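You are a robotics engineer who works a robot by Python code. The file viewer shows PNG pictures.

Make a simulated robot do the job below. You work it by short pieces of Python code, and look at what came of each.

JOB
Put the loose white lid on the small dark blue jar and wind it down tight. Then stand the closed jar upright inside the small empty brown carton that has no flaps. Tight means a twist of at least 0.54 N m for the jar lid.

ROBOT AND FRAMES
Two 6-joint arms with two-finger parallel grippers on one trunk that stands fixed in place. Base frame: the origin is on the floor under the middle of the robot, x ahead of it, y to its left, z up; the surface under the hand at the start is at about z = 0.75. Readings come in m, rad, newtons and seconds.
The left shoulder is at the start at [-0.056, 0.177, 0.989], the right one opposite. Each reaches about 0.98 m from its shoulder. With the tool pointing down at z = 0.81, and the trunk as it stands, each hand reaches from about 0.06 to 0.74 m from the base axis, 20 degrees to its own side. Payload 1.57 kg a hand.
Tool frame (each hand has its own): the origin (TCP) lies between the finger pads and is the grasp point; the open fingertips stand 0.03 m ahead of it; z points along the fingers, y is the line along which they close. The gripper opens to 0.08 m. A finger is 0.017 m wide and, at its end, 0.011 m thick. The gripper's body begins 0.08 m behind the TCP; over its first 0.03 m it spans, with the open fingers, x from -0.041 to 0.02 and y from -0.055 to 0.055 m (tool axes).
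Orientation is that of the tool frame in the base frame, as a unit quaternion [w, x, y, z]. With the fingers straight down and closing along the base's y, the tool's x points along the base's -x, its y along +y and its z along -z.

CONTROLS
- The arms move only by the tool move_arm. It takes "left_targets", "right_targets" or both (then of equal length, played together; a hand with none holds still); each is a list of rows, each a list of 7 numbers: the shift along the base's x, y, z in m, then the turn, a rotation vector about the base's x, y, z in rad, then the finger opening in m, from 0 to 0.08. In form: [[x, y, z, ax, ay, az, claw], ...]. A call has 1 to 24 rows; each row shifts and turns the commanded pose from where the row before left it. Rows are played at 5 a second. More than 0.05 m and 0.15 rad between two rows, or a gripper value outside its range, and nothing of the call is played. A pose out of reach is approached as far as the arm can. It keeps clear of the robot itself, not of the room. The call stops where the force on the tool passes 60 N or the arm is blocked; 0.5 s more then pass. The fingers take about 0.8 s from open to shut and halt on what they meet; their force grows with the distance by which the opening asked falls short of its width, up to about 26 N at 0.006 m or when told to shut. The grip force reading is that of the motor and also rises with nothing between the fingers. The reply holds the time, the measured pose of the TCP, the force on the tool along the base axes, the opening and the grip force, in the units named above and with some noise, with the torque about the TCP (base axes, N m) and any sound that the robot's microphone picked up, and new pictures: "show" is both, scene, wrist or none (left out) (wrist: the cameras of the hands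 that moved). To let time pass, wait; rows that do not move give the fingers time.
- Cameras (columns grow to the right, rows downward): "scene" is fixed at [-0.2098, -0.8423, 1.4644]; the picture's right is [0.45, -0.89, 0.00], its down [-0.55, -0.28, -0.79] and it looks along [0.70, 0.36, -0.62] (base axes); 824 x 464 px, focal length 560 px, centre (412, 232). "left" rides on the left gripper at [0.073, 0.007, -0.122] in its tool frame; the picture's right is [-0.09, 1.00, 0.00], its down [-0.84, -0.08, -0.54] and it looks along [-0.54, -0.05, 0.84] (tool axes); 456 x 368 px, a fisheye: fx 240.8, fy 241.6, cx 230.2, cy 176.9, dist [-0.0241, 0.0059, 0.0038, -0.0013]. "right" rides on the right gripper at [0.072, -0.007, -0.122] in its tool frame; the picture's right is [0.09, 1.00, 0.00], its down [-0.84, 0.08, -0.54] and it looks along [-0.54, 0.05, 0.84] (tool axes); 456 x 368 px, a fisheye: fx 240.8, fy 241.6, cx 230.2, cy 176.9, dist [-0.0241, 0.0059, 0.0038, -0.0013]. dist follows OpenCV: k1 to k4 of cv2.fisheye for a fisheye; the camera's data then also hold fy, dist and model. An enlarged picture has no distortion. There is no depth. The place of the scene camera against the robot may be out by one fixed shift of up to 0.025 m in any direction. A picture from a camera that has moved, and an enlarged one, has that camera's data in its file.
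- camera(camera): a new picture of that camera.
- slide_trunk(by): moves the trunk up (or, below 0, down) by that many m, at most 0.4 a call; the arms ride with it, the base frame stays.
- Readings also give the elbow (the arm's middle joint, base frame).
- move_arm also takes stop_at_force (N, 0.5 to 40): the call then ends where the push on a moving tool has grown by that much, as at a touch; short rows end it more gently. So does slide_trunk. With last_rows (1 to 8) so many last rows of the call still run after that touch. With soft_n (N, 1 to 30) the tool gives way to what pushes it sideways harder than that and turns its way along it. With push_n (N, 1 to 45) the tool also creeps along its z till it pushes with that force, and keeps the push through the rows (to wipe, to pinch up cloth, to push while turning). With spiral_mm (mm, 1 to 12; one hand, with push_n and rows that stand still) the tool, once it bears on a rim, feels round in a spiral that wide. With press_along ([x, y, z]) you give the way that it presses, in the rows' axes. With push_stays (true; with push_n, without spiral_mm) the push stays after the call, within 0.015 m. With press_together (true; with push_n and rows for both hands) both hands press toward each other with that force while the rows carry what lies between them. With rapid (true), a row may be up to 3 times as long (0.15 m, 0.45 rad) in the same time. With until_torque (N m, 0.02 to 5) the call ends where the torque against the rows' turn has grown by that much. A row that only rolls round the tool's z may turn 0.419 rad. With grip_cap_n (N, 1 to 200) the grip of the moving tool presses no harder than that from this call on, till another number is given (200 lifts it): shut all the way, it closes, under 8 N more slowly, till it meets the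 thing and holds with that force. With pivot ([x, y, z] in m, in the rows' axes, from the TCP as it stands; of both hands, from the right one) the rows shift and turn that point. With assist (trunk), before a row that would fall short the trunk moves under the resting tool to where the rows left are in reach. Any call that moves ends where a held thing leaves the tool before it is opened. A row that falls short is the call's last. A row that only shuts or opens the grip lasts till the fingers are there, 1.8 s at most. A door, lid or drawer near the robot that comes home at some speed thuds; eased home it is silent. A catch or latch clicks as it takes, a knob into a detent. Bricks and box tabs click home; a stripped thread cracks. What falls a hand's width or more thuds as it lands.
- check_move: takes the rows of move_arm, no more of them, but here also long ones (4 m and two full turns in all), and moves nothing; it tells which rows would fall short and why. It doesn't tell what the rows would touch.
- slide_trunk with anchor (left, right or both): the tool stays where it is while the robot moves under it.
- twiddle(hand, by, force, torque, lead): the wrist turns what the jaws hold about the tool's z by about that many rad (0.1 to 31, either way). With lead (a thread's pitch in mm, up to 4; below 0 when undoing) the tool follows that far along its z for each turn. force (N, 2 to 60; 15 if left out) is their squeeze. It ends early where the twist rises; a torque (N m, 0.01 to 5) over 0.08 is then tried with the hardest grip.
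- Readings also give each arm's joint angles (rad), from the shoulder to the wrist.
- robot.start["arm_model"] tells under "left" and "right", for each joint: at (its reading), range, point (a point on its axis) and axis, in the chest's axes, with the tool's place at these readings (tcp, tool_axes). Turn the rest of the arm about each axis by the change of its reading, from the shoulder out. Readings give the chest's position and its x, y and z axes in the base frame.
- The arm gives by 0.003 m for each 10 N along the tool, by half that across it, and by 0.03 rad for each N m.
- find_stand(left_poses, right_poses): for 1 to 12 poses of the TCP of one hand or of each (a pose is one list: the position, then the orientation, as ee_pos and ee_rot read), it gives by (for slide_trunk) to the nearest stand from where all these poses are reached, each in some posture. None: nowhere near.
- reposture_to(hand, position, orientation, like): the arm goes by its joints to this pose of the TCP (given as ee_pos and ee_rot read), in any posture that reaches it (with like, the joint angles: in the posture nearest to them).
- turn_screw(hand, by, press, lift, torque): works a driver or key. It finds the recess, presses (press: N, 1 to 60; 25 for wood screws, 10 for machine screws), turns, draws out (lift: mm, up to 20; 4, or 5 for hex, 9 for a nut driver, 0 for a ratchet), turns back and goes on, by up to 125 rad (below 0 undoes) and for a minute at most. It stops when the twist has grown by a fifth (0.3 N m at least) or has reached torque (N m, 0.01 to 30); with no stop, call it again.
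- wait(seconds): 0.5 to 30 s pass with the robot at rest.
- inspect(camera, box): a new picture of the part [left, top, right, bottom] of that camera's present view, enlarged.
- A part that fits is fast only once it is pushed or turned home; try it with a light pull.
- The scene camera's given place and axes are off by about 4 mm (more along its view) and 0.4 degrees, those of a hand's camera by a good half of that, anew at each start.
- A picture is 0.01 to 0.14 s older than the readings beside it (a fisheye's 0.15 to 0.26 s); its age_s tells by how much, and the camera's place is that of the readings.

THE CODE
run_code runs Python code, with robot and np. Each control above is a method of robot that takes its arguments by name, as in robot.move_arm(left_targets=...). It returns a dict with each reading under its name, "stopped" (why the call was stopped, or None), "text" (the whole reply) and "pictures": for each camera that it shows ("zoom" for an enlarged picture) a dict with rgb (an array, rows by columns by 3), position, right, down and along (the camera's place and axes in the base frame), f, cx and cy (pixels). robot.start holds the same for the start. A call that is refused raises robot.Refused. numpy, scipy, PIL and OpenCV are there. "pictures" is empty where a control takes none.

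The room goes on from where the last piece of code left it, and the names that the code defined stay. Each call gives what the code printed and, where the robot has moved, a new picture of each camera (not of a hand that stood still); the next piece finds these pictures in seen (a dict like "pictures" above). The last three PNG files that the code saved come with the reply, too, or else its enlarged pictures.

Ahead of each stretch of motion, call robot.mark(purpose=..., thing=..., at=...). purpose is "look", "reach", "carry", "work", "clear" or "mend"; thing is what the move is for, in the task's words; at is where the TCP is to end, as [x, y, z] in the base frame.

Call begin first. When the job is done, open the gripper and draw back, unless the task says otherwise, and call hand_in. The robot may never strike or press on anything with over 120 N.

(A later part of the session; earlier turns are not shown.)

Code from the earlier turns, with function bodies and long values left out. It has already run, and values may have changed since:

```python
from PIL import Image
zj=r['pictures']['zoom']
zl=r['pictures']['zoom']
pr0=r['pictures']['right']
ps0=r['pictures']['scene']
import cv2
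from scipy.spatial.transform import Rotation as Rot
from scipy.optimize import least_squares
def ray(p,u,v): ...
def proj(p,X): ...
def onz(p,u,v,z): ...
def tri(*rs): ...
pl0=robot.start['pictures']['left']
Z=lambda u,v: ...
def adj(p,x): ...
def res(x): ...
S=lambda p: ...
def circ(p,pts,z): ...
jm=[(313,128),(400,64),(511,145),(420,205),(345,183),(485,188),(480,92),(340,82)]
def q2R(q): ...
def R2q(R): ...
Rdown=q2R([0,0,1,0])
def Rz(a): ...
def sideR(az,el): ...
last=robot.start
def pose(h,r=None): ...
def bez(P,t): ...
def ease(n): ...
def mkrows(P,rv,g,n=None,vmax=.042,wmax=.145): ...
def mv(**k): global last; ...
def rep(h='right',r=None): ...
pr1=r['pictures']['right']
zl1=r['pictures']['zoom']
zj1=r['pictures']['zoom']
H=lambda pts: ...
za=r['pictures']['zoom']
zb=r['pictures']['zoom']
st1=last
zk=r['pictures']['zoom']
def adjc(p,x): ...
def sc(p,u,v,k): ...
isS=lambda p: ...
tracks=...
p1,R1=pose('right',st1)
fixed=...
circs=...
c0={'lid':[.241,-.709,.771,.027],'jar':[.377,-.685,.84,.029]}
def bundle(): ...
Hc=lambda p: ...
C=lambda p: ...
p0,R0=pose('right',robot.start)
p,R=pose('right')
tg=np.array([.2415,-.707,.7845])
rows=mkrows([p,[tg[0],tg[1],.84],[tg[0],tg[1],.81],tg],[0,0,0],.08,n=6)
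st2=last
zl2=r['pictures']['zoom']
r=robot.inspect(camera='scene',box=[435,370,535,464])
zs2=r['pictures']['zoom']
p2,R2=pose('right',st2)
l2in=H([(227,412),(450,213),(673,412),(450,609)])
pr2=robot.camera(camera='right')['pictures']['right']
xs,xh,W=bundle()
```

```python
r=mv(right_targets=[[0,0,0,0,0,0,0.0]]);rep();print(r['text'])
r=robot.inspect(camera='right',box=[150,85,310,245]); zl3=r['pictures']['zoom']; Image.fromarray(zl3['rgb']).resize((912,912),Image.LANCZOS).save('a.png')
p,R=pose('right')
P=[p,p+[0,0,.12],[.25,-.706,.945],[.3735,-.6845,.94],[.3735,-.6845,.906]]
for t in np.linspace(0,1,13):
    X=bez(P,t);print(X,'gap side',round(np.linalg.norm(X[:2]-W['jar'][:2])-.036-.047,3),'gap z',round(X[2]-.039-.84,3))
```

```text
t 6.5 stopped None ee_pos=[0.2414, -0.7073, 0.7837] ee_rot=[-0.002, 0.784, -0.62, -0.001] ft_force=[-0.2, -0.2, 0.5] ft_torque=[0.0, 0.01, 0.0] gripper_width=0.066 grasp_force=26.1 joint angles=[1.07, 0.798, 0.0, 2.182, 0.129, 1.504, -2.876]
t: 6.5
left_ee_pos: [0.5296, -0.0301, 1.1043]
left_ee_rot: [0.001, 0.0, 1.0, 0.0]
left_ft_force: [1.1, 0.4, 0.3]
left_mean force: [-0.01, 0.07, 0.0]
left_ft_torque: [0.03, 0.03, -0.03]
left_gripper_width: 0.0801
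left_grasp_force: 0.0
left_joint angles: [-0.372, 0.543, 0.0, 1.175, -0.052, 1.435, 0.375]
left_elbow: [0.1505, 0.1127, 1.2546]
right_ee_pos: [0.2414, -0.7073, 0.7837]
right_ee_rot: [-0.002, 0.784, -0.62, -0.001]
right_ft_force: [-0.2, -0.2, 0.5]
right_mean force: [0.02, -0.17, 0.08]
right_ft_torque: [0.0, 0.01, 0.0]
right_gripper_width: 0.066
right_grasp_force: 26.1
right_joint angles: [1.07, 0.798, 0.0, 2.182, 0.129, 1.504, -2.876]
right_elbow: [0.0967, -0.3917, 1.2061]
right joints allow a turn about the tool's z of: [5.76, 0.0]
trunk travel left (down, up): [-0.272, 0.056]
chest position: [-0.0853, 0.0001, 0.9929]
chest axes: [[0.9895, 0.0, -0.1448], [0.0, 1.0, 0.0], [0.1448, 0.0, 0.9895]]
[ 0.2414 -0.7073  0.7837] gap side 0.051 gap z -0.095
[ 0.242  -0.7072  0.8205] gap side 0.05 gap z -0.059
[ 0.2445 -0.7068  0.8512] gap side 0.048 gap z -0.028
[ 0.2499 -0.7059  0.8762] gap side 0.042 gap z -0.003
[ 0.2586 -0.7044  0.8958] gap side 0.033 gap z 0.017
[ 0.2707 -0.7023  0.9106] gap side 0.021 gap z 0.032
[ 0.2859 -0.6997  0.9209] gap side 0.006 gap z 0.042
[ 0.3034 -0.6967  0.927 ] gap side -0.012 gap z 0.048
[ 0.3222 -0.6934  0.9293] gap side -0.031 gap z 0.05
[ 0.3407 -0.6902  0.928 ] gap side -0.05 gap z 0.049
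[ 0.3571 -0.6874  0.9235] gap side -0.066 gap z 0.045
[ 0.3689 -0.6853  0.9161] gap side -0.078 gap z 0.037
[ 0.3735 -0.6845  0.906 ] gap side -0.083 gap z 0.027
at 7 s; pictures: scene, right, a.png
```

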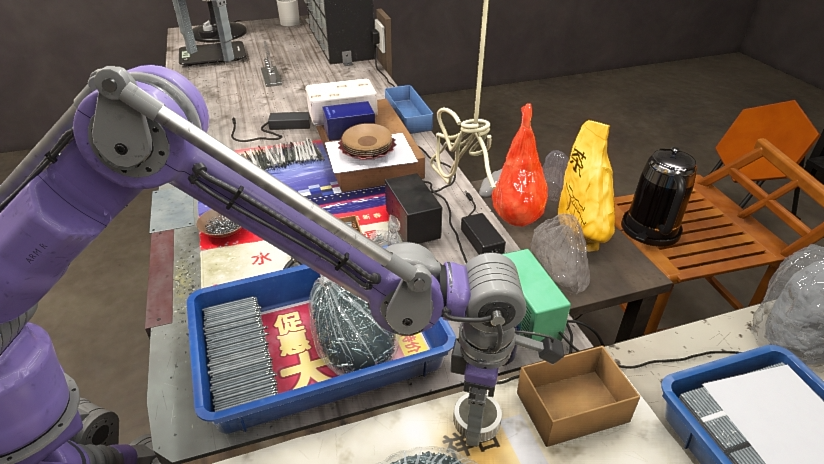

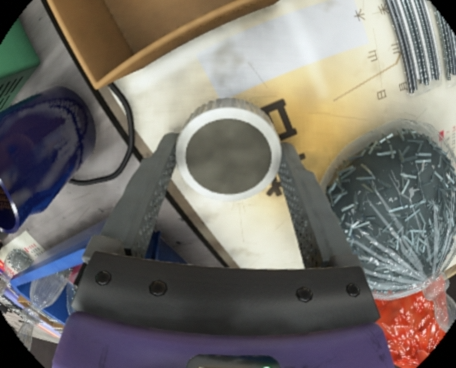

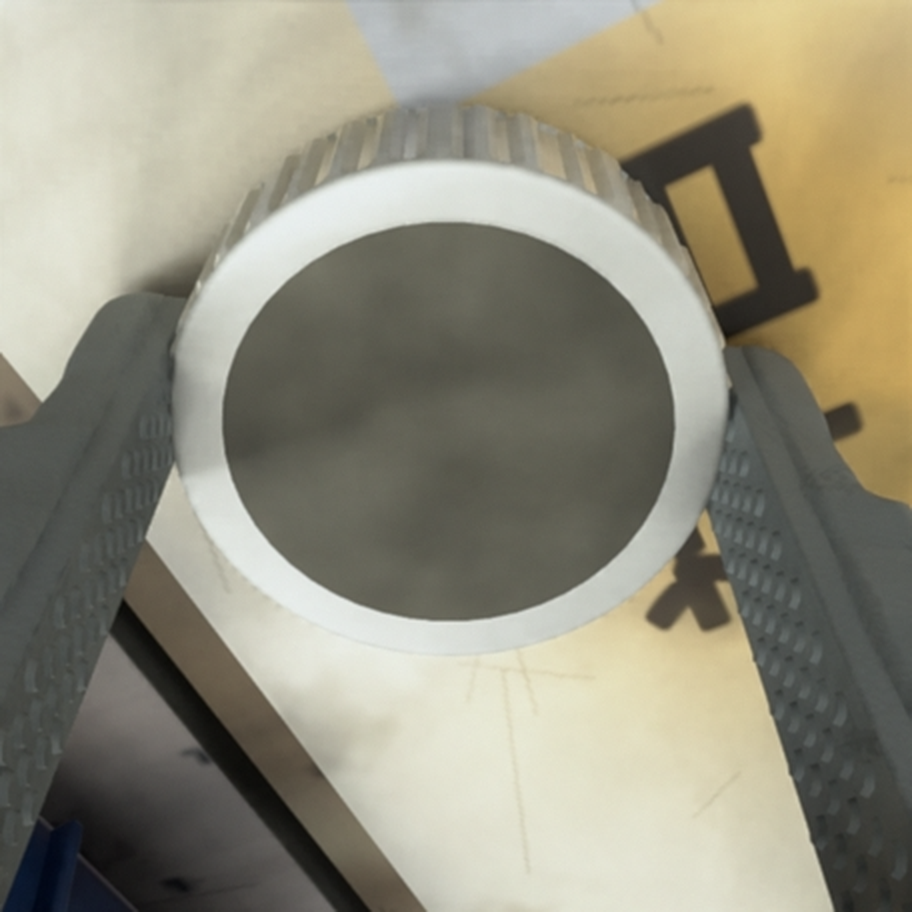

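```python
st3=last;p3,R3=pose('right',st3)
tracks['kou'][-1]=sc(zl3,748,101,2);tracks['kou2'][-1]=sc(zl3,819,297,2);tracks['dot'][-1]=sc(zl3,656,624,2)
tracks['mu'].pop();tracks['ctl'].pop()
l3in=H([(222,421),(448,221),(675,421),(448,621)]);circs['lid'][-1]=(zl3,l3in)
def bundle():
    global C
    names=list(tracks);cn=list(circs)
    X0=np.concatenate([tri(*[ray(*o) for o in tracks[n]])[0] for n in names])
    def mkC(x):
        def C(p):
            if isS(p): return adj(p,x[:6])
            q=adjc(p,x[6:12])
            if np.linalg.norm(p['position']-pr1['position'])<1e-3: q=adj(q,np.r_[0,0,x[-2],0,0,x[-1]])
            return q
        return C
    def f(x):
        C=mkC(x); r=[]
        for i,n in enumerate(names):
            for p,u,v in tracks[n]: r+=list((proj(C(p),x[12+3*i:15+3*i])[0]-(u,v))/p['f']/(.0008 if isS(p) else .002))
        for p,X,uv,w in fixed: r+=list((proj(adj(p,x[:6]) if isS(p) else adjc(p,x[6:12]),X)[0]-uv)/p['f']/.0012*np.array(w))
        for i,n in enumerate(cn):
            c=x[12+3*len(names)+4*i:][:4]
            for p,pts in circs[n]:
                q=C(p); r+=[(np.linalg.norm(onz(q,u,v,c[2])[:2]-c[:2])-c[3])/.0006 for u,v in pts]
        r+=list(x[:3]/.015)+list(x[3:6]/.006)+list(x[6:9]/.0025)+list(x[9:12]/.005)+[(x[-2]-.003)/.003,x[-1]/.015]
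        return np.array(r)
    s=least_squares(f,np.r_[xs,np.zeros(6),X0,np.concatenate([c0[n] for n in cn]),0,0],loss='soft_l1',x_scale=.01)
    x=s.x; print('scene',x[:6],'hand',x[6:12],x[-2:],'rms',np.sqrt((s.fun**2).mean()),np.abs(s.fun).max())
    out={n:x[12+3*i:15+3*i] for i,n in enumerate(names)}; out.update({n:x[12+3*len(names)+4*i:][:4] for i,n in enumerate(cn)})
    for k,v in out.items(): print(k,v)
    C=mkC(x)
    return x[:6],x[6:12],out
xs,xh,W=bundle()
print('lid in tool',R3.inv().apply(W['lid'][:3]-p3))
print(circ(S(zl),[(400,411),(300,381),(500,379),(258,333),(536,330)],.748))
print(circ(S(zj),[(385,421),(320,404),(450,408),(284,365),(490,370)],.748))
```

```text
scene [-0.0081  0.002  -0.0072  0.0061 -0.002   0.0021] hand [ 0.0012 -0.0048  0.0043 -0.0109 -0.0008  0.0067] [0.003  0.0062] rms 0.9415123178614165 4.0968035391220585
kou [ 0.2173 -0.7503  0.748 ]
kou2 [ 0.198  -0.7308  0.7489]
tail [ 0.1852 -0.7166  0.7479]
dot [ 0.1962 -0.6746  0.7485]
mu [ 0.1933 -0.8277  0.7437]
ri [ 0.1498 -0.7857  0.7452]
line [ 0.1849 -0.7631  0.7465]
ctn [ 0.2497 -0.8069  0.8043]
cbn [ 0.2461 -0.8078  0.7482]
ctr [ 0.3366 -0.9012  0.8103]
ctl [ 0.3142 -0.7424  0.8063]
tape [ 0.2811 -0.7595  0.747 ]
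slot [ 0.4289 -0.6959  0.8296]
slot2 [ 0.4006 -0.7253  0.7744]
lid [ 0.2408 -0.7066  0.7704  0.027 ]
jar [ 0.3721 -0.684   0.8417  0.0284]
lid in tool [-0.0008  0.0005  0.0133]
(array([ 0.2409, -0.7059,  0.034 ]), np.float64(0.0004179199995214891))
(array([ 0.3757, -0.6823,  0.0349]), np.float64(0.0008489828150267317))
at 7 s; pictures: none, as the robot has not moved
```

```python
p,R=pose('right')
robot.mark(purpose='carry',thing='white lid',at=[.374,-.6835,.865])
P=[p,p+[0,0,.11],[.255,-.705,.93],[.374,-.6835,.93],[.374,-.6835,.90]]
rows=mkrows(P,[0,0,.22],0.0,vmax=.04)+[[0,0,0,0,0,0,0.]]*2;print(len(rows))
r=mv(right_targets=rows);rep();st4=last;print(r.get('right_mean force'))
r=robot.inspect(camera='right',box=[150,55,310,215]); zl4=r['pictures']['zoom']; Image.fromarray(zl4['rgb']).resize((912,912),Image.LANCZOS).save('a.png')
r=robot.inspect(camera='scene',box=[450,250,550,375]); zs4=r['pictures']['zoom']; Image.fromarray(zs4['rgb']).resize((1648,928),Image.LANCZOS).save('b.png')
```

```text
12
t 9.2 stopped None ee_pos=[0.3724, -0.6817, 0.9021] ee_rot=[-0.001, 0.847, -0.532, 0.0] ft_force=[-0.3, 0.4, 0.4] ft_torque=[0.02, -0.03, -0.02] gripper_width=0.066 grasp_force=26.4 joint angles=[0.897, 0.756, 0.0, 1.749, 0.115, 1.48, -2.922]
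[-0.03, 0.18, -0.16]
at 9 s; pictures: scene, right, a.png, b.png
```

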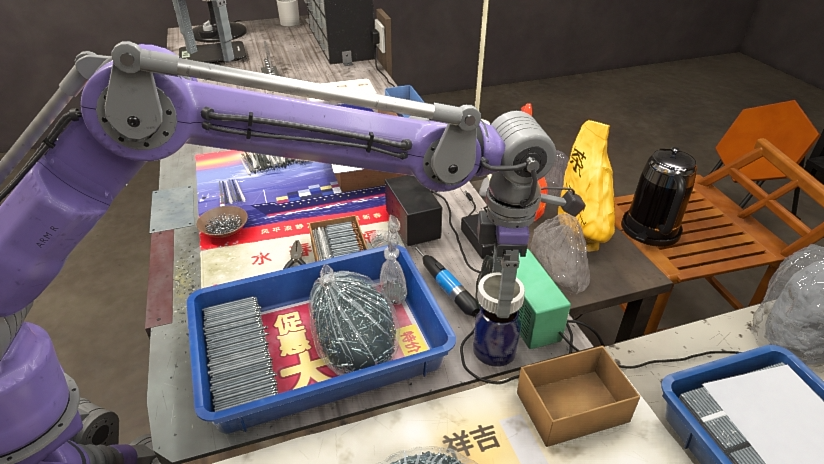

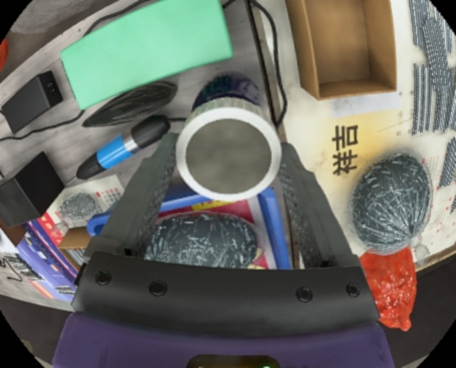

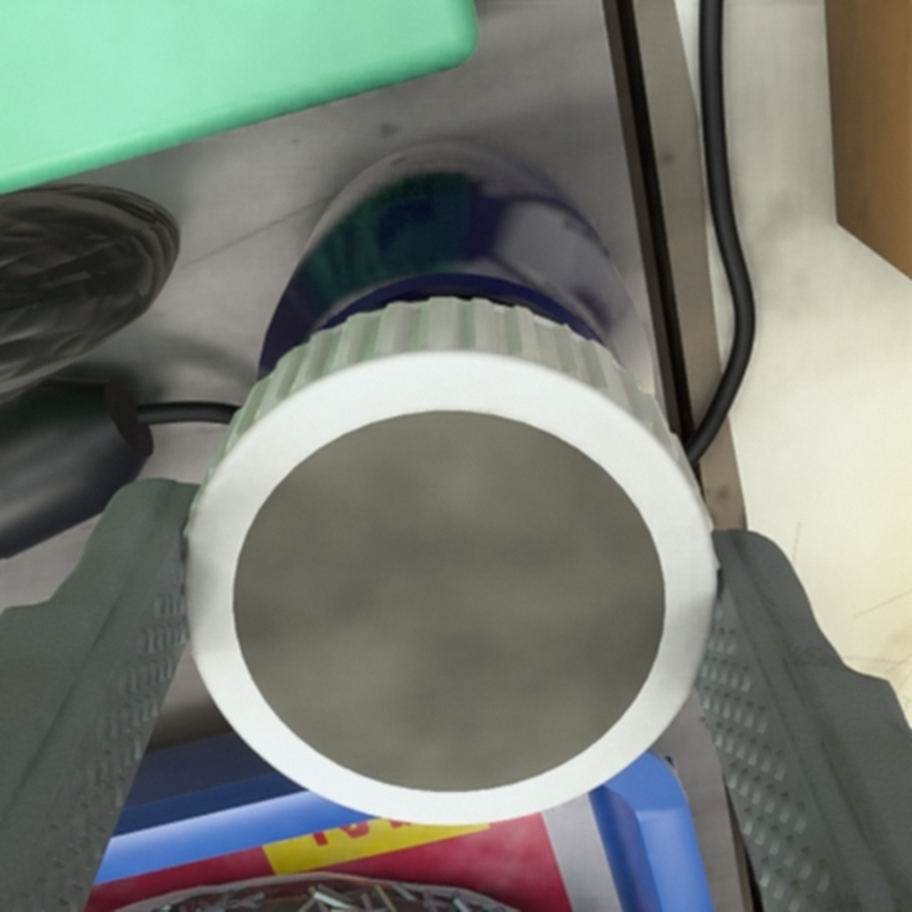

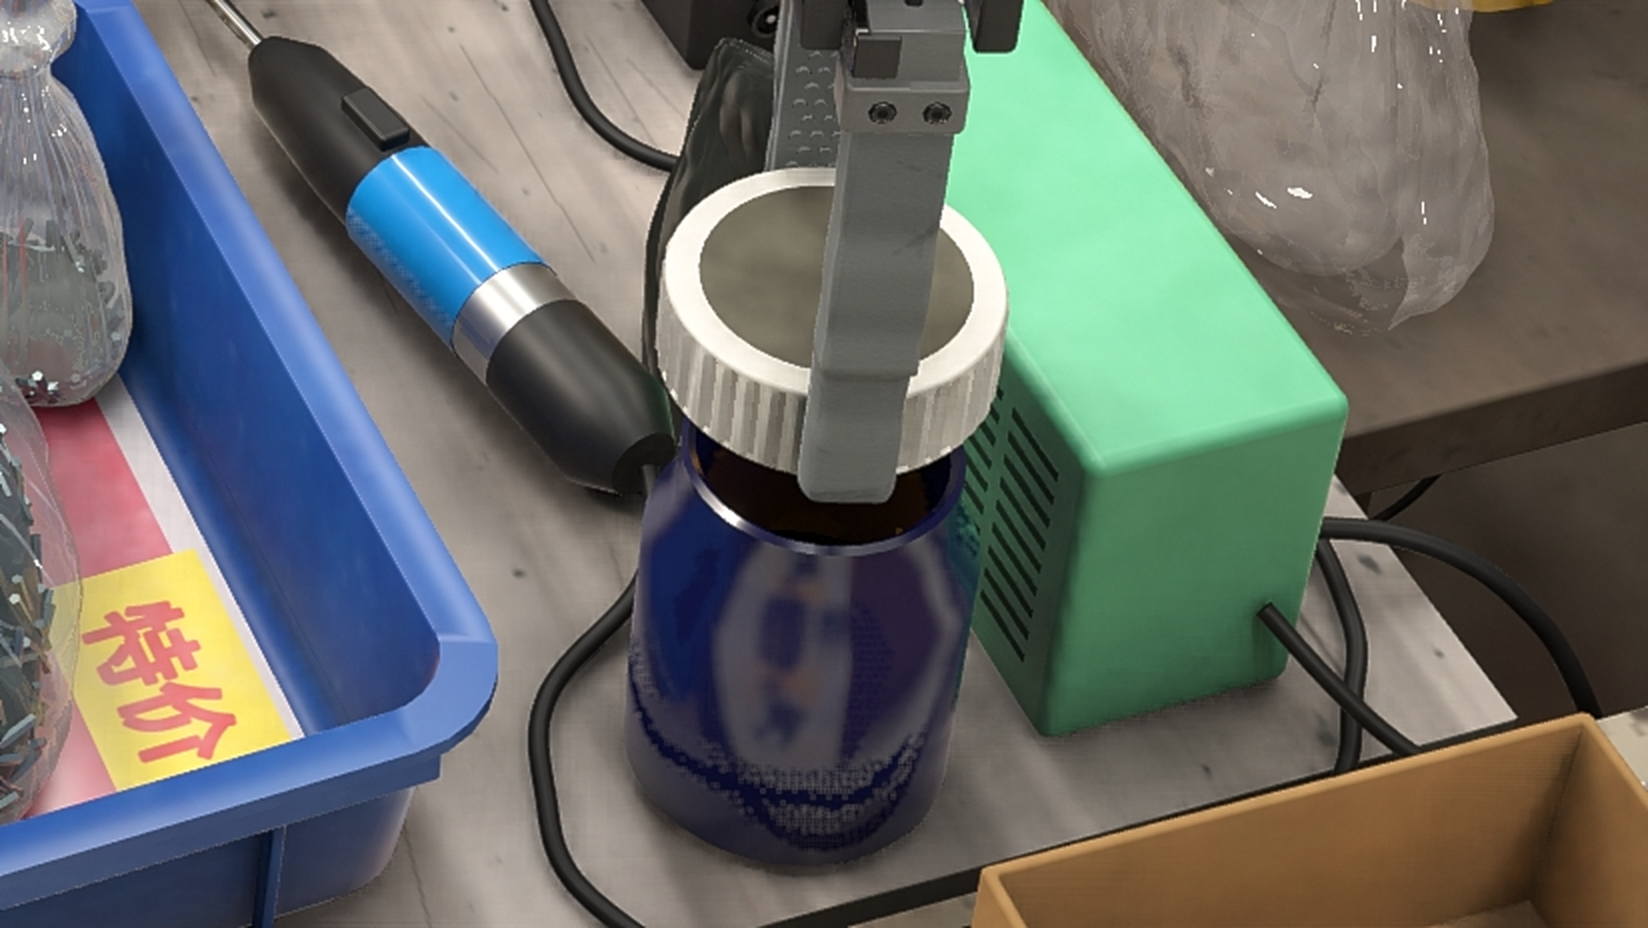

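```python
p4,R4=pose('right',st4)
l4in=H([(233,600),(450,410),(665,600),(450,791)])
j4=H([(450,273),(380,286),(325,319),(520,284),(590,325)])
ls4=H([(698,262),(826,186),(973,292),(805,366),(740,334),(940,349),(745,203)])
print('cam in tool',R4.inv().apply(zl4['position']-p4))
for z in (.885,.887,.889,.891): print('lid',z,circ(Hc(zl4),l4in,z)[0],circ(S(zs4),ls4,z))
def circr(p,pts,z,rad,c):
    P=np.array([onz(p,u,v,z)[:2] for u,v in pts])
    s=least_squares(lambda c:np.linalg.norm(P-c[:2],axis=1)-rad,c);return s.x,np.abs(s.fun).max()
js4=H([(681,447),(966,466),(835,556),(740,532),(925,532),(697,493)])
for z in (.838,.840,.842): print('jar',z,circr(Hc(zl4),j4,z,.0286,[.374,-.68]),circ(S(zj),jm,z)[0],circ(S(zs4),js4,z)[0])
im=cv2.resize(zl4['rgb'],None,fx=2,fy=2,interpolation=cv2.INTER_CUBIC); im=(255*(im/255.)**.6).astype(np.uint8)
def drawc(im,p,c,rad,k=2,col=(255,0,0)):
    a=np.linspace(0,2*np.pi,60)
    for uv in proj(p,np.c_[c[0]+rad*np.cos(a),c[1]+rad*np.sin(a),np.full(60,c[2])]): cv2.circle(im,(int((uv[0]+.5)*k),int((uv[1]+.5)*k)),1,col,-1)
drawc(im,Hc(zl4),[.374,-.6835,.84],.0286);drawc(im,Hc(zl4),[.374,-.6835,.749],.035,col=(255,255,0));drawc(im,Hc(zl4),[.374,-.6835,.81],.0355,col=(0,255,255))
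Image.fromarray(im).save('a.png')
pr4=robot.camera(camera='right')['pictures']['right'];Image.fromarray(pr4['rgb']).resize((456*3,368*3),Image.LANCZOS).save('b.png')
r=robot.inspect(camera='right',box=[280,0,410,130]); zc4=r['pictures']['zoom']; Image.fromarray(zc4['rgb']).resize((912,912),Image.LANCZOS).save('c.png')
print('green edge',onz(Hc(zl4),230,33,.83),onz(Hc(zl4),0,97,.83),'black',onz(Hc(zl4),90,120,.80))
```

```text
cam in tool [ 0.0723 -0.0068 -0.1217]
lid 0.885 [ 0.3721 -0.6818  0.0275] (array([ 0.3774, -0.6809,  0.0269]), np.float64(0.0005491727449569474))
lid 0.887 [ 0.3726 -0.6827  0.0271] (array([ 0.3753, -0.6815,  0.0268]), np.float64(0.0005472532411987217))
lid 0.889 [ 0.3732 -0.6837  0.0266] (array([ 0.3732, -0.682 ,  0.0267]), np.float64(0.0005453337374841556))
lid 0.891 [ 0.3738 -0.6847  0.0262] (array([ 0.3712, -0.6826,  0.0266]), np.float64(0.0005434142337409006))
jar 0.838 (array([ 0.3731, -0.6849]), np.float64(0.00041598836272525516)) [ 0.3755 -0.6833  0.0288] [ 0.3758 -0.683   0.0291]
jar 0.84 (array([ 0.3733, -0.6852]), np.float64(0.00035698006916745975)) [ 0.3736 -0.6838  0.0287] [ 0.3739 -0.6835  0.029 ]
jar 0.842 (array([ 0.3735, -0.6856]), np.float64(0.0002995376845174591)) [ 0.3717 -0.6844  0.0286] [ 0.3719 -0.684   0.0289]
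green edge [ 0.3999 -0.732   0.83  ] [ 0.4496 -0.6831  0.83  ] black [ 0.4266 -0.6818  0.8   ]
at 9 s; pictures: a.png, b.png, c.png
```

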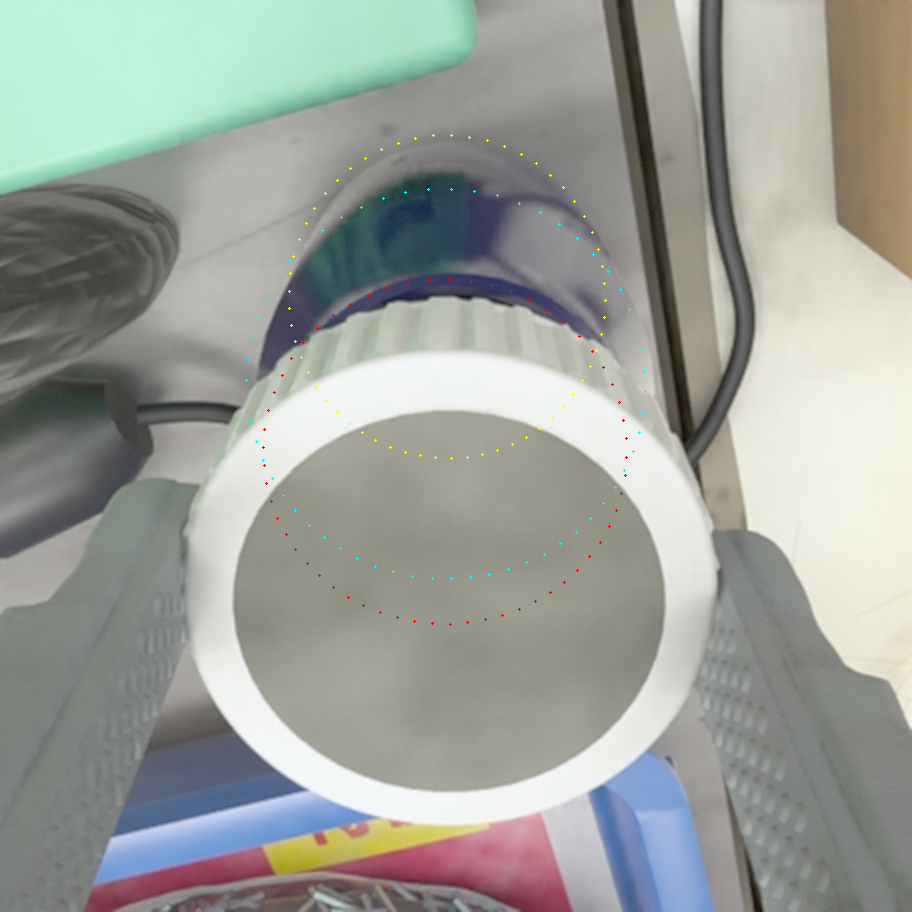

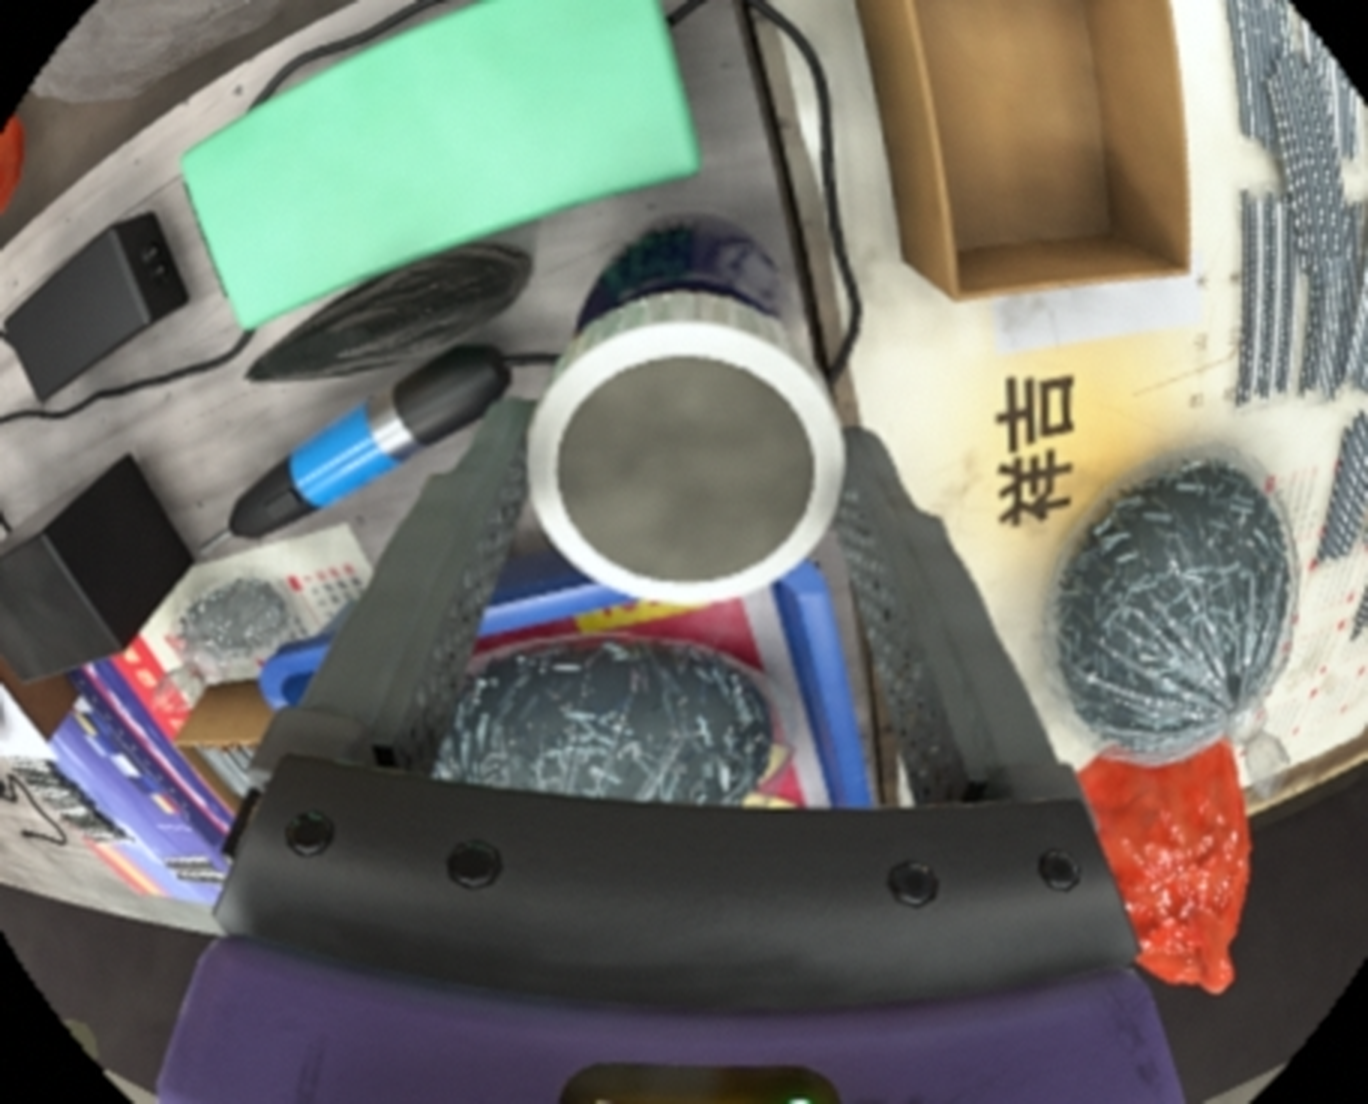

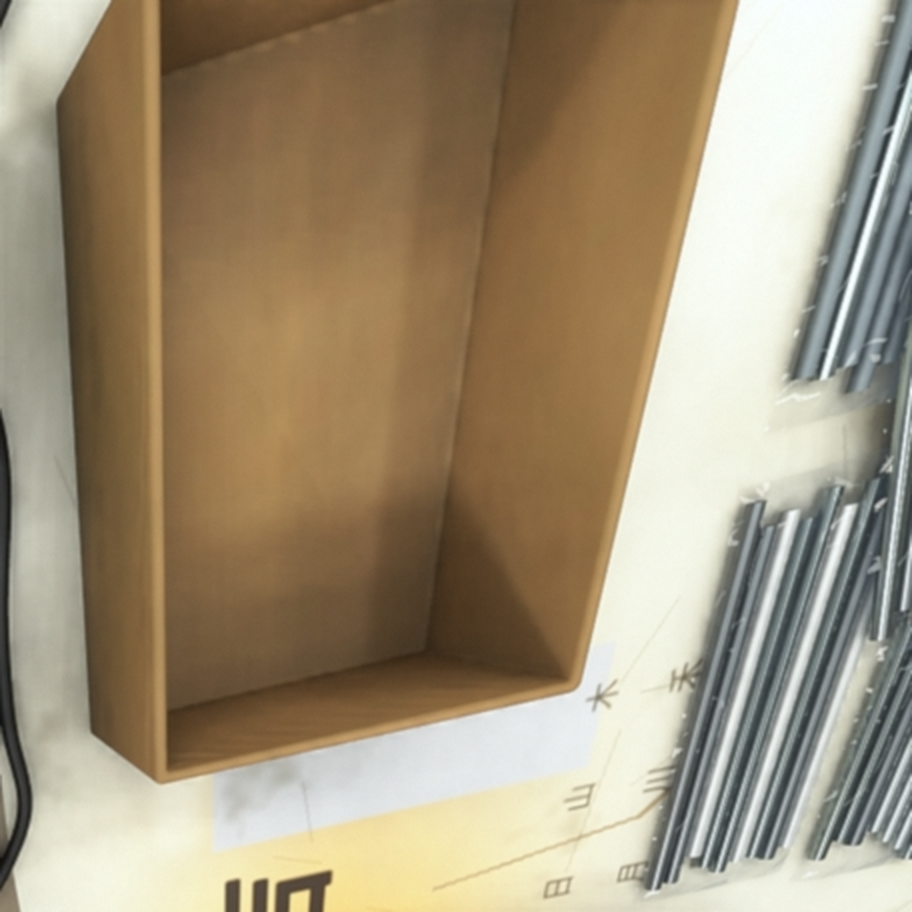

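```python
rows=[[.0002,-.0009,-.005,0,0,0,0.]]*2+[[0,0,-.005,0,0,0,0.]]*3+[[0,0,-.003,0,0,0,0.]]*8
r=mv(right_targets=rows,stop_at_force=4);rep();st5=last;print(r['text'])
r=robot.inspect(camera='right',box=[150,55,310,215]); zl5=r['pictures']['zoom']; Image.fromarray(zl5['rgb']).resize((912,912),Image.LANCZOS).save('a.png')
r=robot.inspect(camera='scene',box=[450,250,550,375]); zs5=r['pictures']['zoom']; Image.fromarray(zs5['rgb']).resize((1648,928),Image.LANCZOS).save('b.png')
```

```text
t 12.1 stopped stopped in row 12 (right hand): the force on the tool changed by as much as was asked; the commanded pose now lies on the row's line, as far along as the tool got ee_pos=[0.3723, -0.6826, 0.86] ee_rot=[-0.001, 0.847, -0.532, 0.0] ft_force=[-0.7, 0.1, 0.5] ft_torque=[0.01, 0.03, 0.0] gripper_width=0.066 grasp_force=25.9 joint angles=[0.89, 0.803, 0.0, 1.843, 0.115, 1.48, -2.915]
t: 12.1
left_ee_pos: [0.5295, -0.03, 1.1043]
left_ee_rot: [0.001, 0.0, 1.0, 0.0]
left_ft_force: [0.4, -0.6, 0.7]
left_ft_torque: [0.01, -0.02, 0.03]
left_gripper_width: 0.0801
left_grasp_force: 0.1
left_joint angles: [-0.372, 0.543, 0.0, 1.175, -0.052, 1.435, 0.375]
left_elbow: [0.1505, 0.1127, 1.2546]
right_ee_pos: [0.3723, -0.6826, 0.86]
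right_ee_rot: [-0.001, 0.847, -0.532, 0.0]
right_ft_force: [-0.7, 0.1, 0.5]
right_ft_torque: [0.01, 0.03, 0.0]
right_gripper_width: 0.066
right_grasp_force: 25.9
right_joint angles: [0.89, 0.803, 0.0, 1.843, 0.115, 1.48, -2.915]
right_elbow: [0.1332, -0.3675, 1.1998]
right joints allow a turn about the tool's z of: [5.934, 0.0]
trunk travel left (down, up): [-0.272, 0.056]
chest position: [-0.0854, 0.0002, 0.9929]
chest axes: [[0.9895, 0.0, -0.1448], [0.0, 1.0, -0.0001], [0.1448, 0.0001, 0.9895]]
stopped in row 12 (right hand): the force on the tool changed by as much as was asked; the commanded pose now lies on the row's line, as far along as the tool got
at 12 s; pictures: scene, right, a.png, b.png
```

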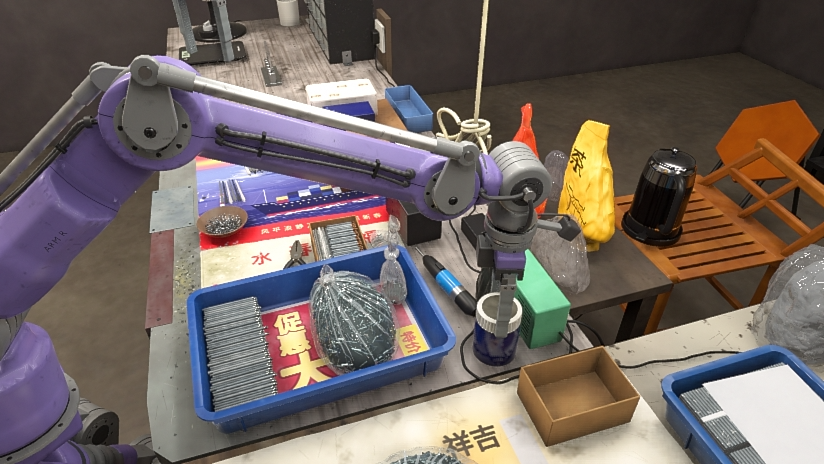

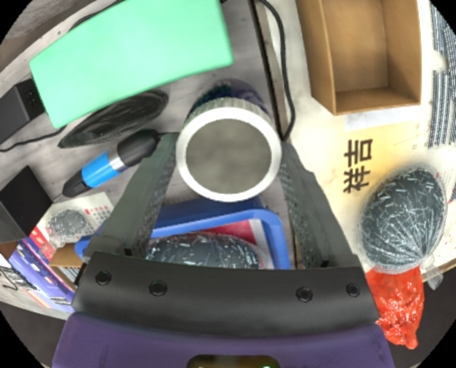

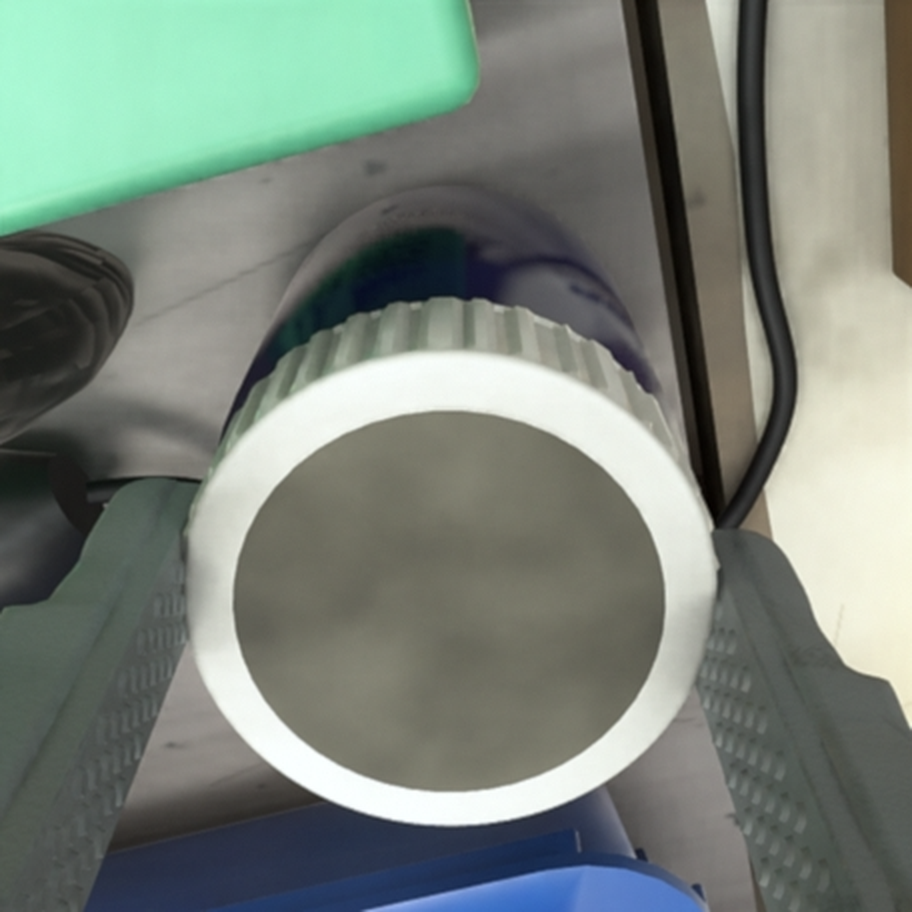

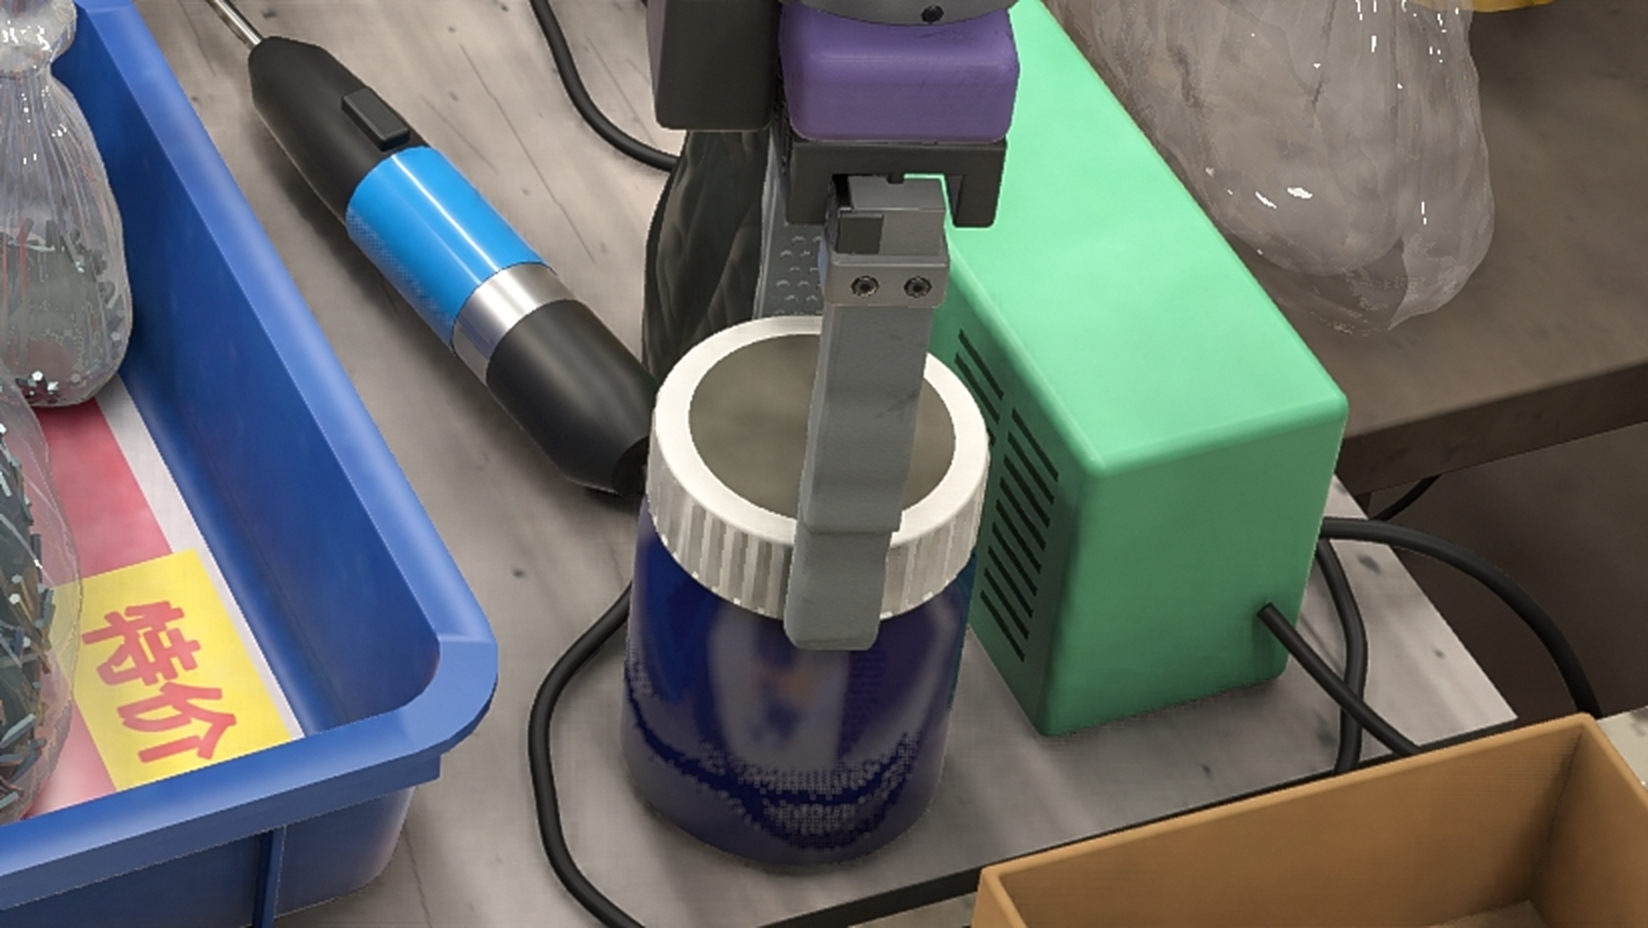

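```python
p,R=pose('right');zax=R.apply([0,0,1])
robot.mark(purpose='work',thing='white lid',at=[.3723,-.6826,.857])
rows=[[0,0,0,*(zax*a),0.] for a in [.05,.12,.2]+[.25]*21]
r=mv(right_targets=rows,push_n=10,until_torque=.2);rep();st6=last;print(r['text'])
r=robot.inspect(camera='right',box=[150,55,310,215]); zl6=r['pictures']['zoom']; Image.fromarray(zl6['rgb']).resize((912,912),Image.LANCZOS).save('a.png')
r=robot.inspect(camera='scene',box=[450,250,550,375]); zs6=r['pictures']['zoom']; Image.fromarray(zs6['rgb']).resize((1648,928),Image.LANCZOS).save('b.png')
```

```text
t 18.2 stopped None ee_pos=[0.3708, -0.6824, 0.8568] ee_rot=[-0.001, 0.974, -0.227, -0.001] ft_force=[0.0, 0.5, 10.6] ft_torque=[0.02, 0.02, 0.14] gripper_width=0.066 grasp_force=25.9 joint angles=[0.89, 0.812, 0.0, 1.85, 0.115, 1.482, 2.702]
t: 18.2
left_ee_pos: [0.5295, -0.0289, 1.1045]
left_ee_rot: [0.001, 0.0, 1.0, 0.0]
left_ft_force: [0.5, 0.0, 0.4]
left_ft_torque: [-0.01, 0.02, -0.01]
left_gripper_width: 0.0801
left_grasp_force: 0.1
left_joint angles: [-0.372, 0.543, 0.0, 1.175, -0.052, 1.435, 0.375]
left_elbow: [0.1505, 0.1127, 1.2546]
right_ee_pos: [0.3708, -0.6824, 0.8568]
right_ee_rot: [-0.001, 0.974, -0.227, -0.001]
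right_ft_force: [0.0, 0.5, 10.6]
right_ft_torque: [0.02, 0.02, 0.14]
right_gripper_width: 0.066
right_grasp_force: 25.9
right_joint angles: [0.89, 0.812, 0.0, 1.85, 0.115, 1.482, 2.702]
right_elbow: [0.1317, -0.3673, 1.1999]
right joints allow a turn about the tool's z of: [0.175, -5.585]
trunk travel left (down, up): [-0.272, 0.056]
chest position: [-0.0864, 0.0014, 0.9933]
chest axes: [[0.9895, -0.0001, -0.1443], [0.0, 1.0, -0.0008], [0.1443, 0.0008, 0.9895]]
at 18 s; pictures: scene, right, a.png, b.png
```

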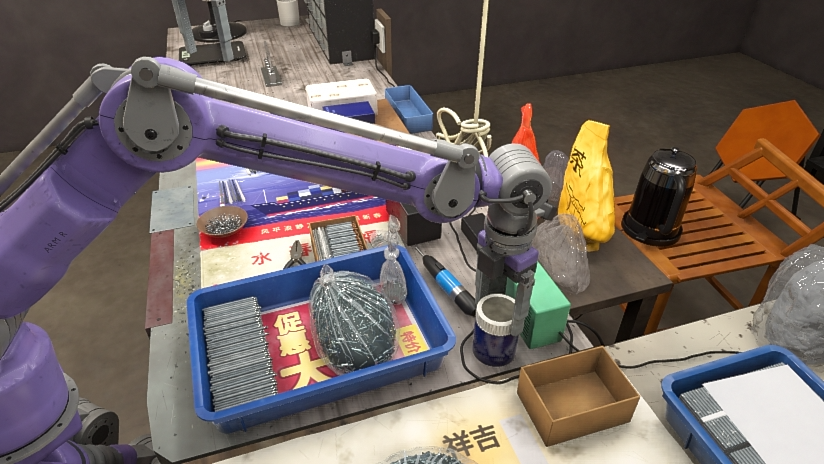

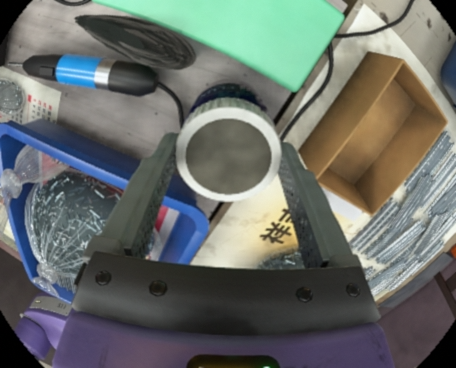

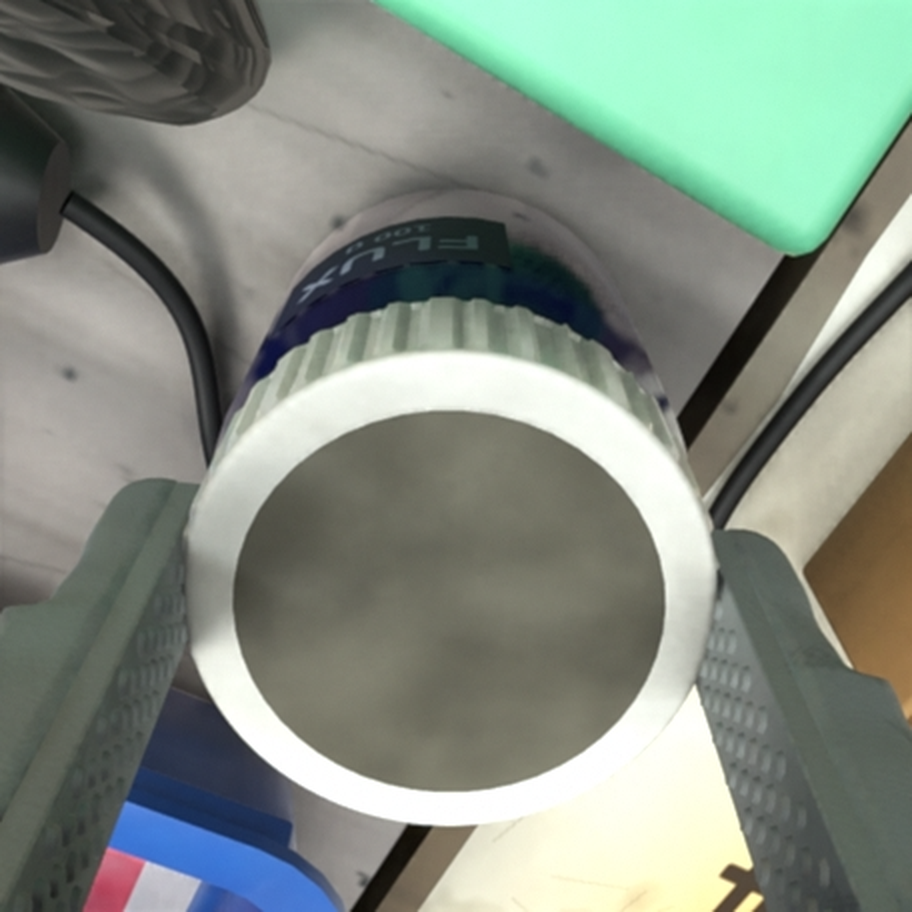

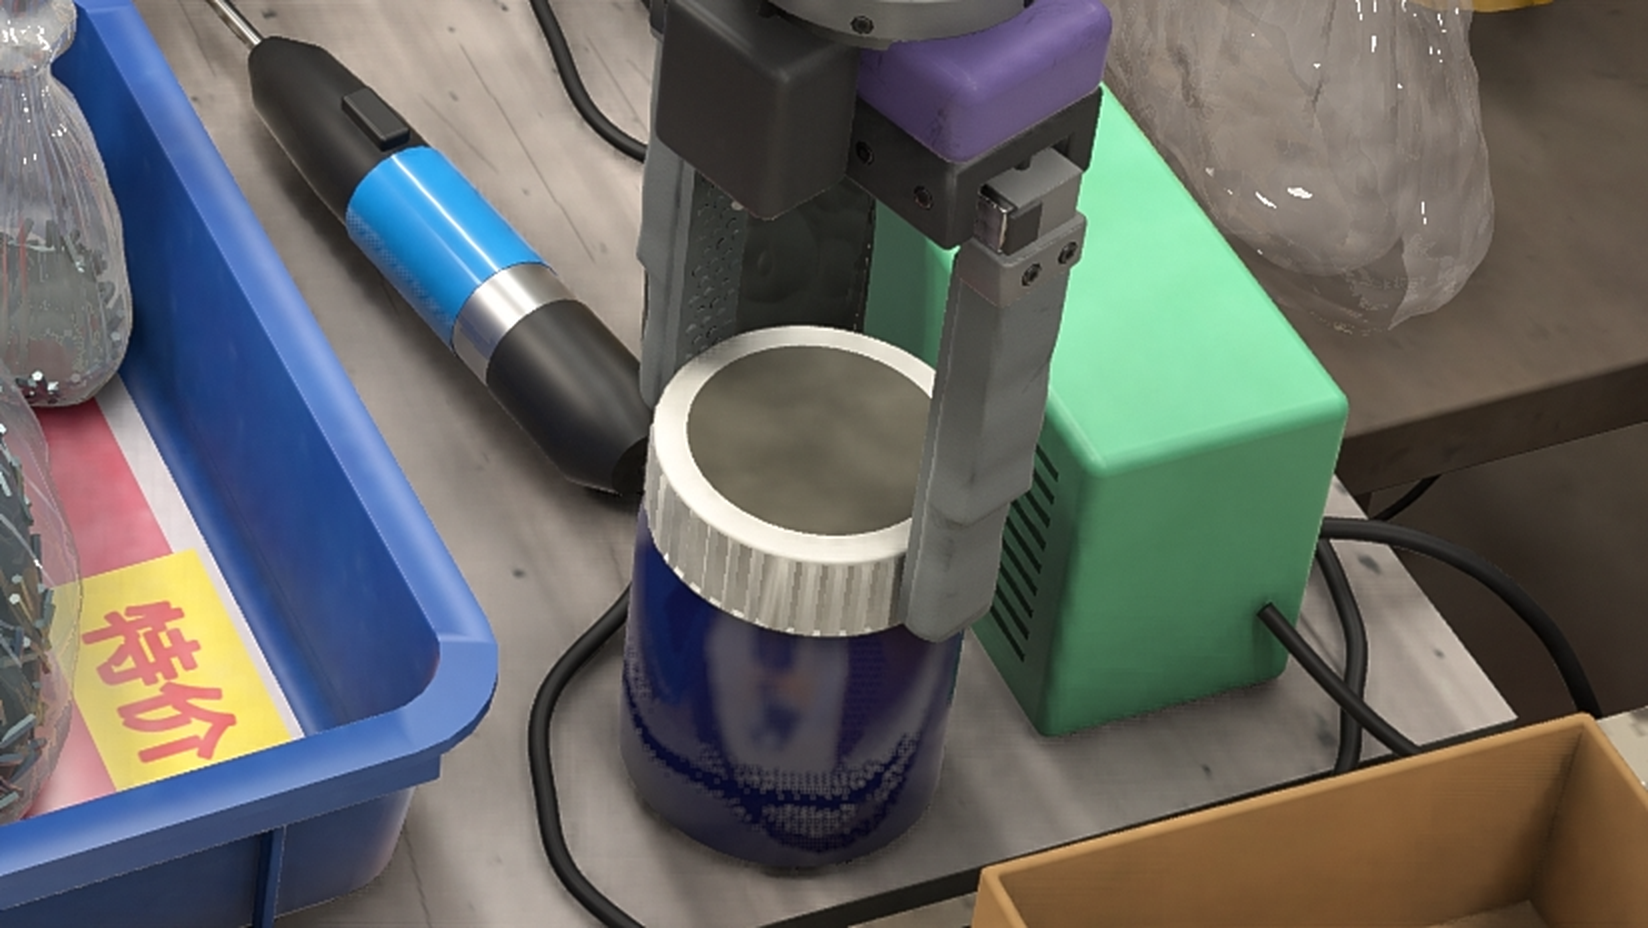

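```python
print('tray bag knot',tri(ray(S(ps0),652/2,548/2),ray(Hc(pr0),800/3,700/3)))
print('small bag knot',tri(ray(S(ps0),785/2,505/2),ray(pl0,47/3,235/3),ray(Hc(pr4),190/3,680/3)))
print('cord',tri(ray(S(ps0),897/2,366/2),ray(pl0,122/3,535/3)),tri(ray(S(ps0),866/2,325/2),ray(pl0,122/3,535/3)),tri(ray(S(ps0),888/2,218/2),ray(pl0,25/3,510/3)))
def sideR2(az,el): return Rz(az)*Rot.from_rotvec([0,-(np.pi/2-el),0])*Rdown
pR,RR=pose('right');pL,RL=pose('left')
M=np.array([.35,-.57,1.04]); az=-1.07; el=.4
RLg=sideR2(az,el); zL=RLg.apply([0,0,1])
G=M+[0,0,-.073]-zL*.008; pre=G-zL*.065
rvL=(RLg*RL.inv()).as_rotvec()
print(G,pre,rvL,np.linalg.norm(rvL))
PL=[pL,[.44,-.2,1.1],pre-zL*.12,pre]
PR=[pR+[0,0,.015],pR+[0,0,.16],[.362,-.64,1.04],M]
n=18
rl=mkrows(PL,rvL,.08,n=n);rr=mkrows(PR,[0,0,1.9],0.,n=n)
print(np.linalg.norm(np.array(rl)[:,:3],axis=1).max(),np.linalg.norm(np.array(rl)[:,3:6],axis=1).max(),np.array(rr)[:,5].max())
rr2=[list(a) for a in rr]; rr2[0][2]+=.015
print(robot.check_move(left_targets=rl+[[*(G-pre),0,0,0,.08],[0]*6+[.07]],right_targets=rr2+[[0]*7,[0,0,0,0,0,-1.6,0]])['text'])
```

```text
tray bag knot (array([ 0.2866, -0.4297,  0.8732]), [0.006342344030736196, 0.006342344030736347])
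small bag knot (array([ 0.4472, -0.4741,  0.8411]), [0.0208504814997343, 0.030316054360561607, 0.04744374690479246])
cord (array([ 0.6466, -0.4799,  0.8616]), [0.007977096381017278, 0.007977096381017392]) (array([ 0.6361, -0.4453,  0.8965]), [0.00029289623662069337, 0.0002928962366208953]) (array([ 0.5945, -0.4611,  0.9938]), [0.03903316856549457, 0.03903316856549443])
[ 0.3465 -0.5635  0.9701] [ 0.3177 -0.511   0.9954] [-0.6223 -1.0501 -0.9408] 1.54117341125178
0.04081737880195376 0.09680737507862958 0.1193467336683419
every row is in reach
at 18 s; pictures: scene
```

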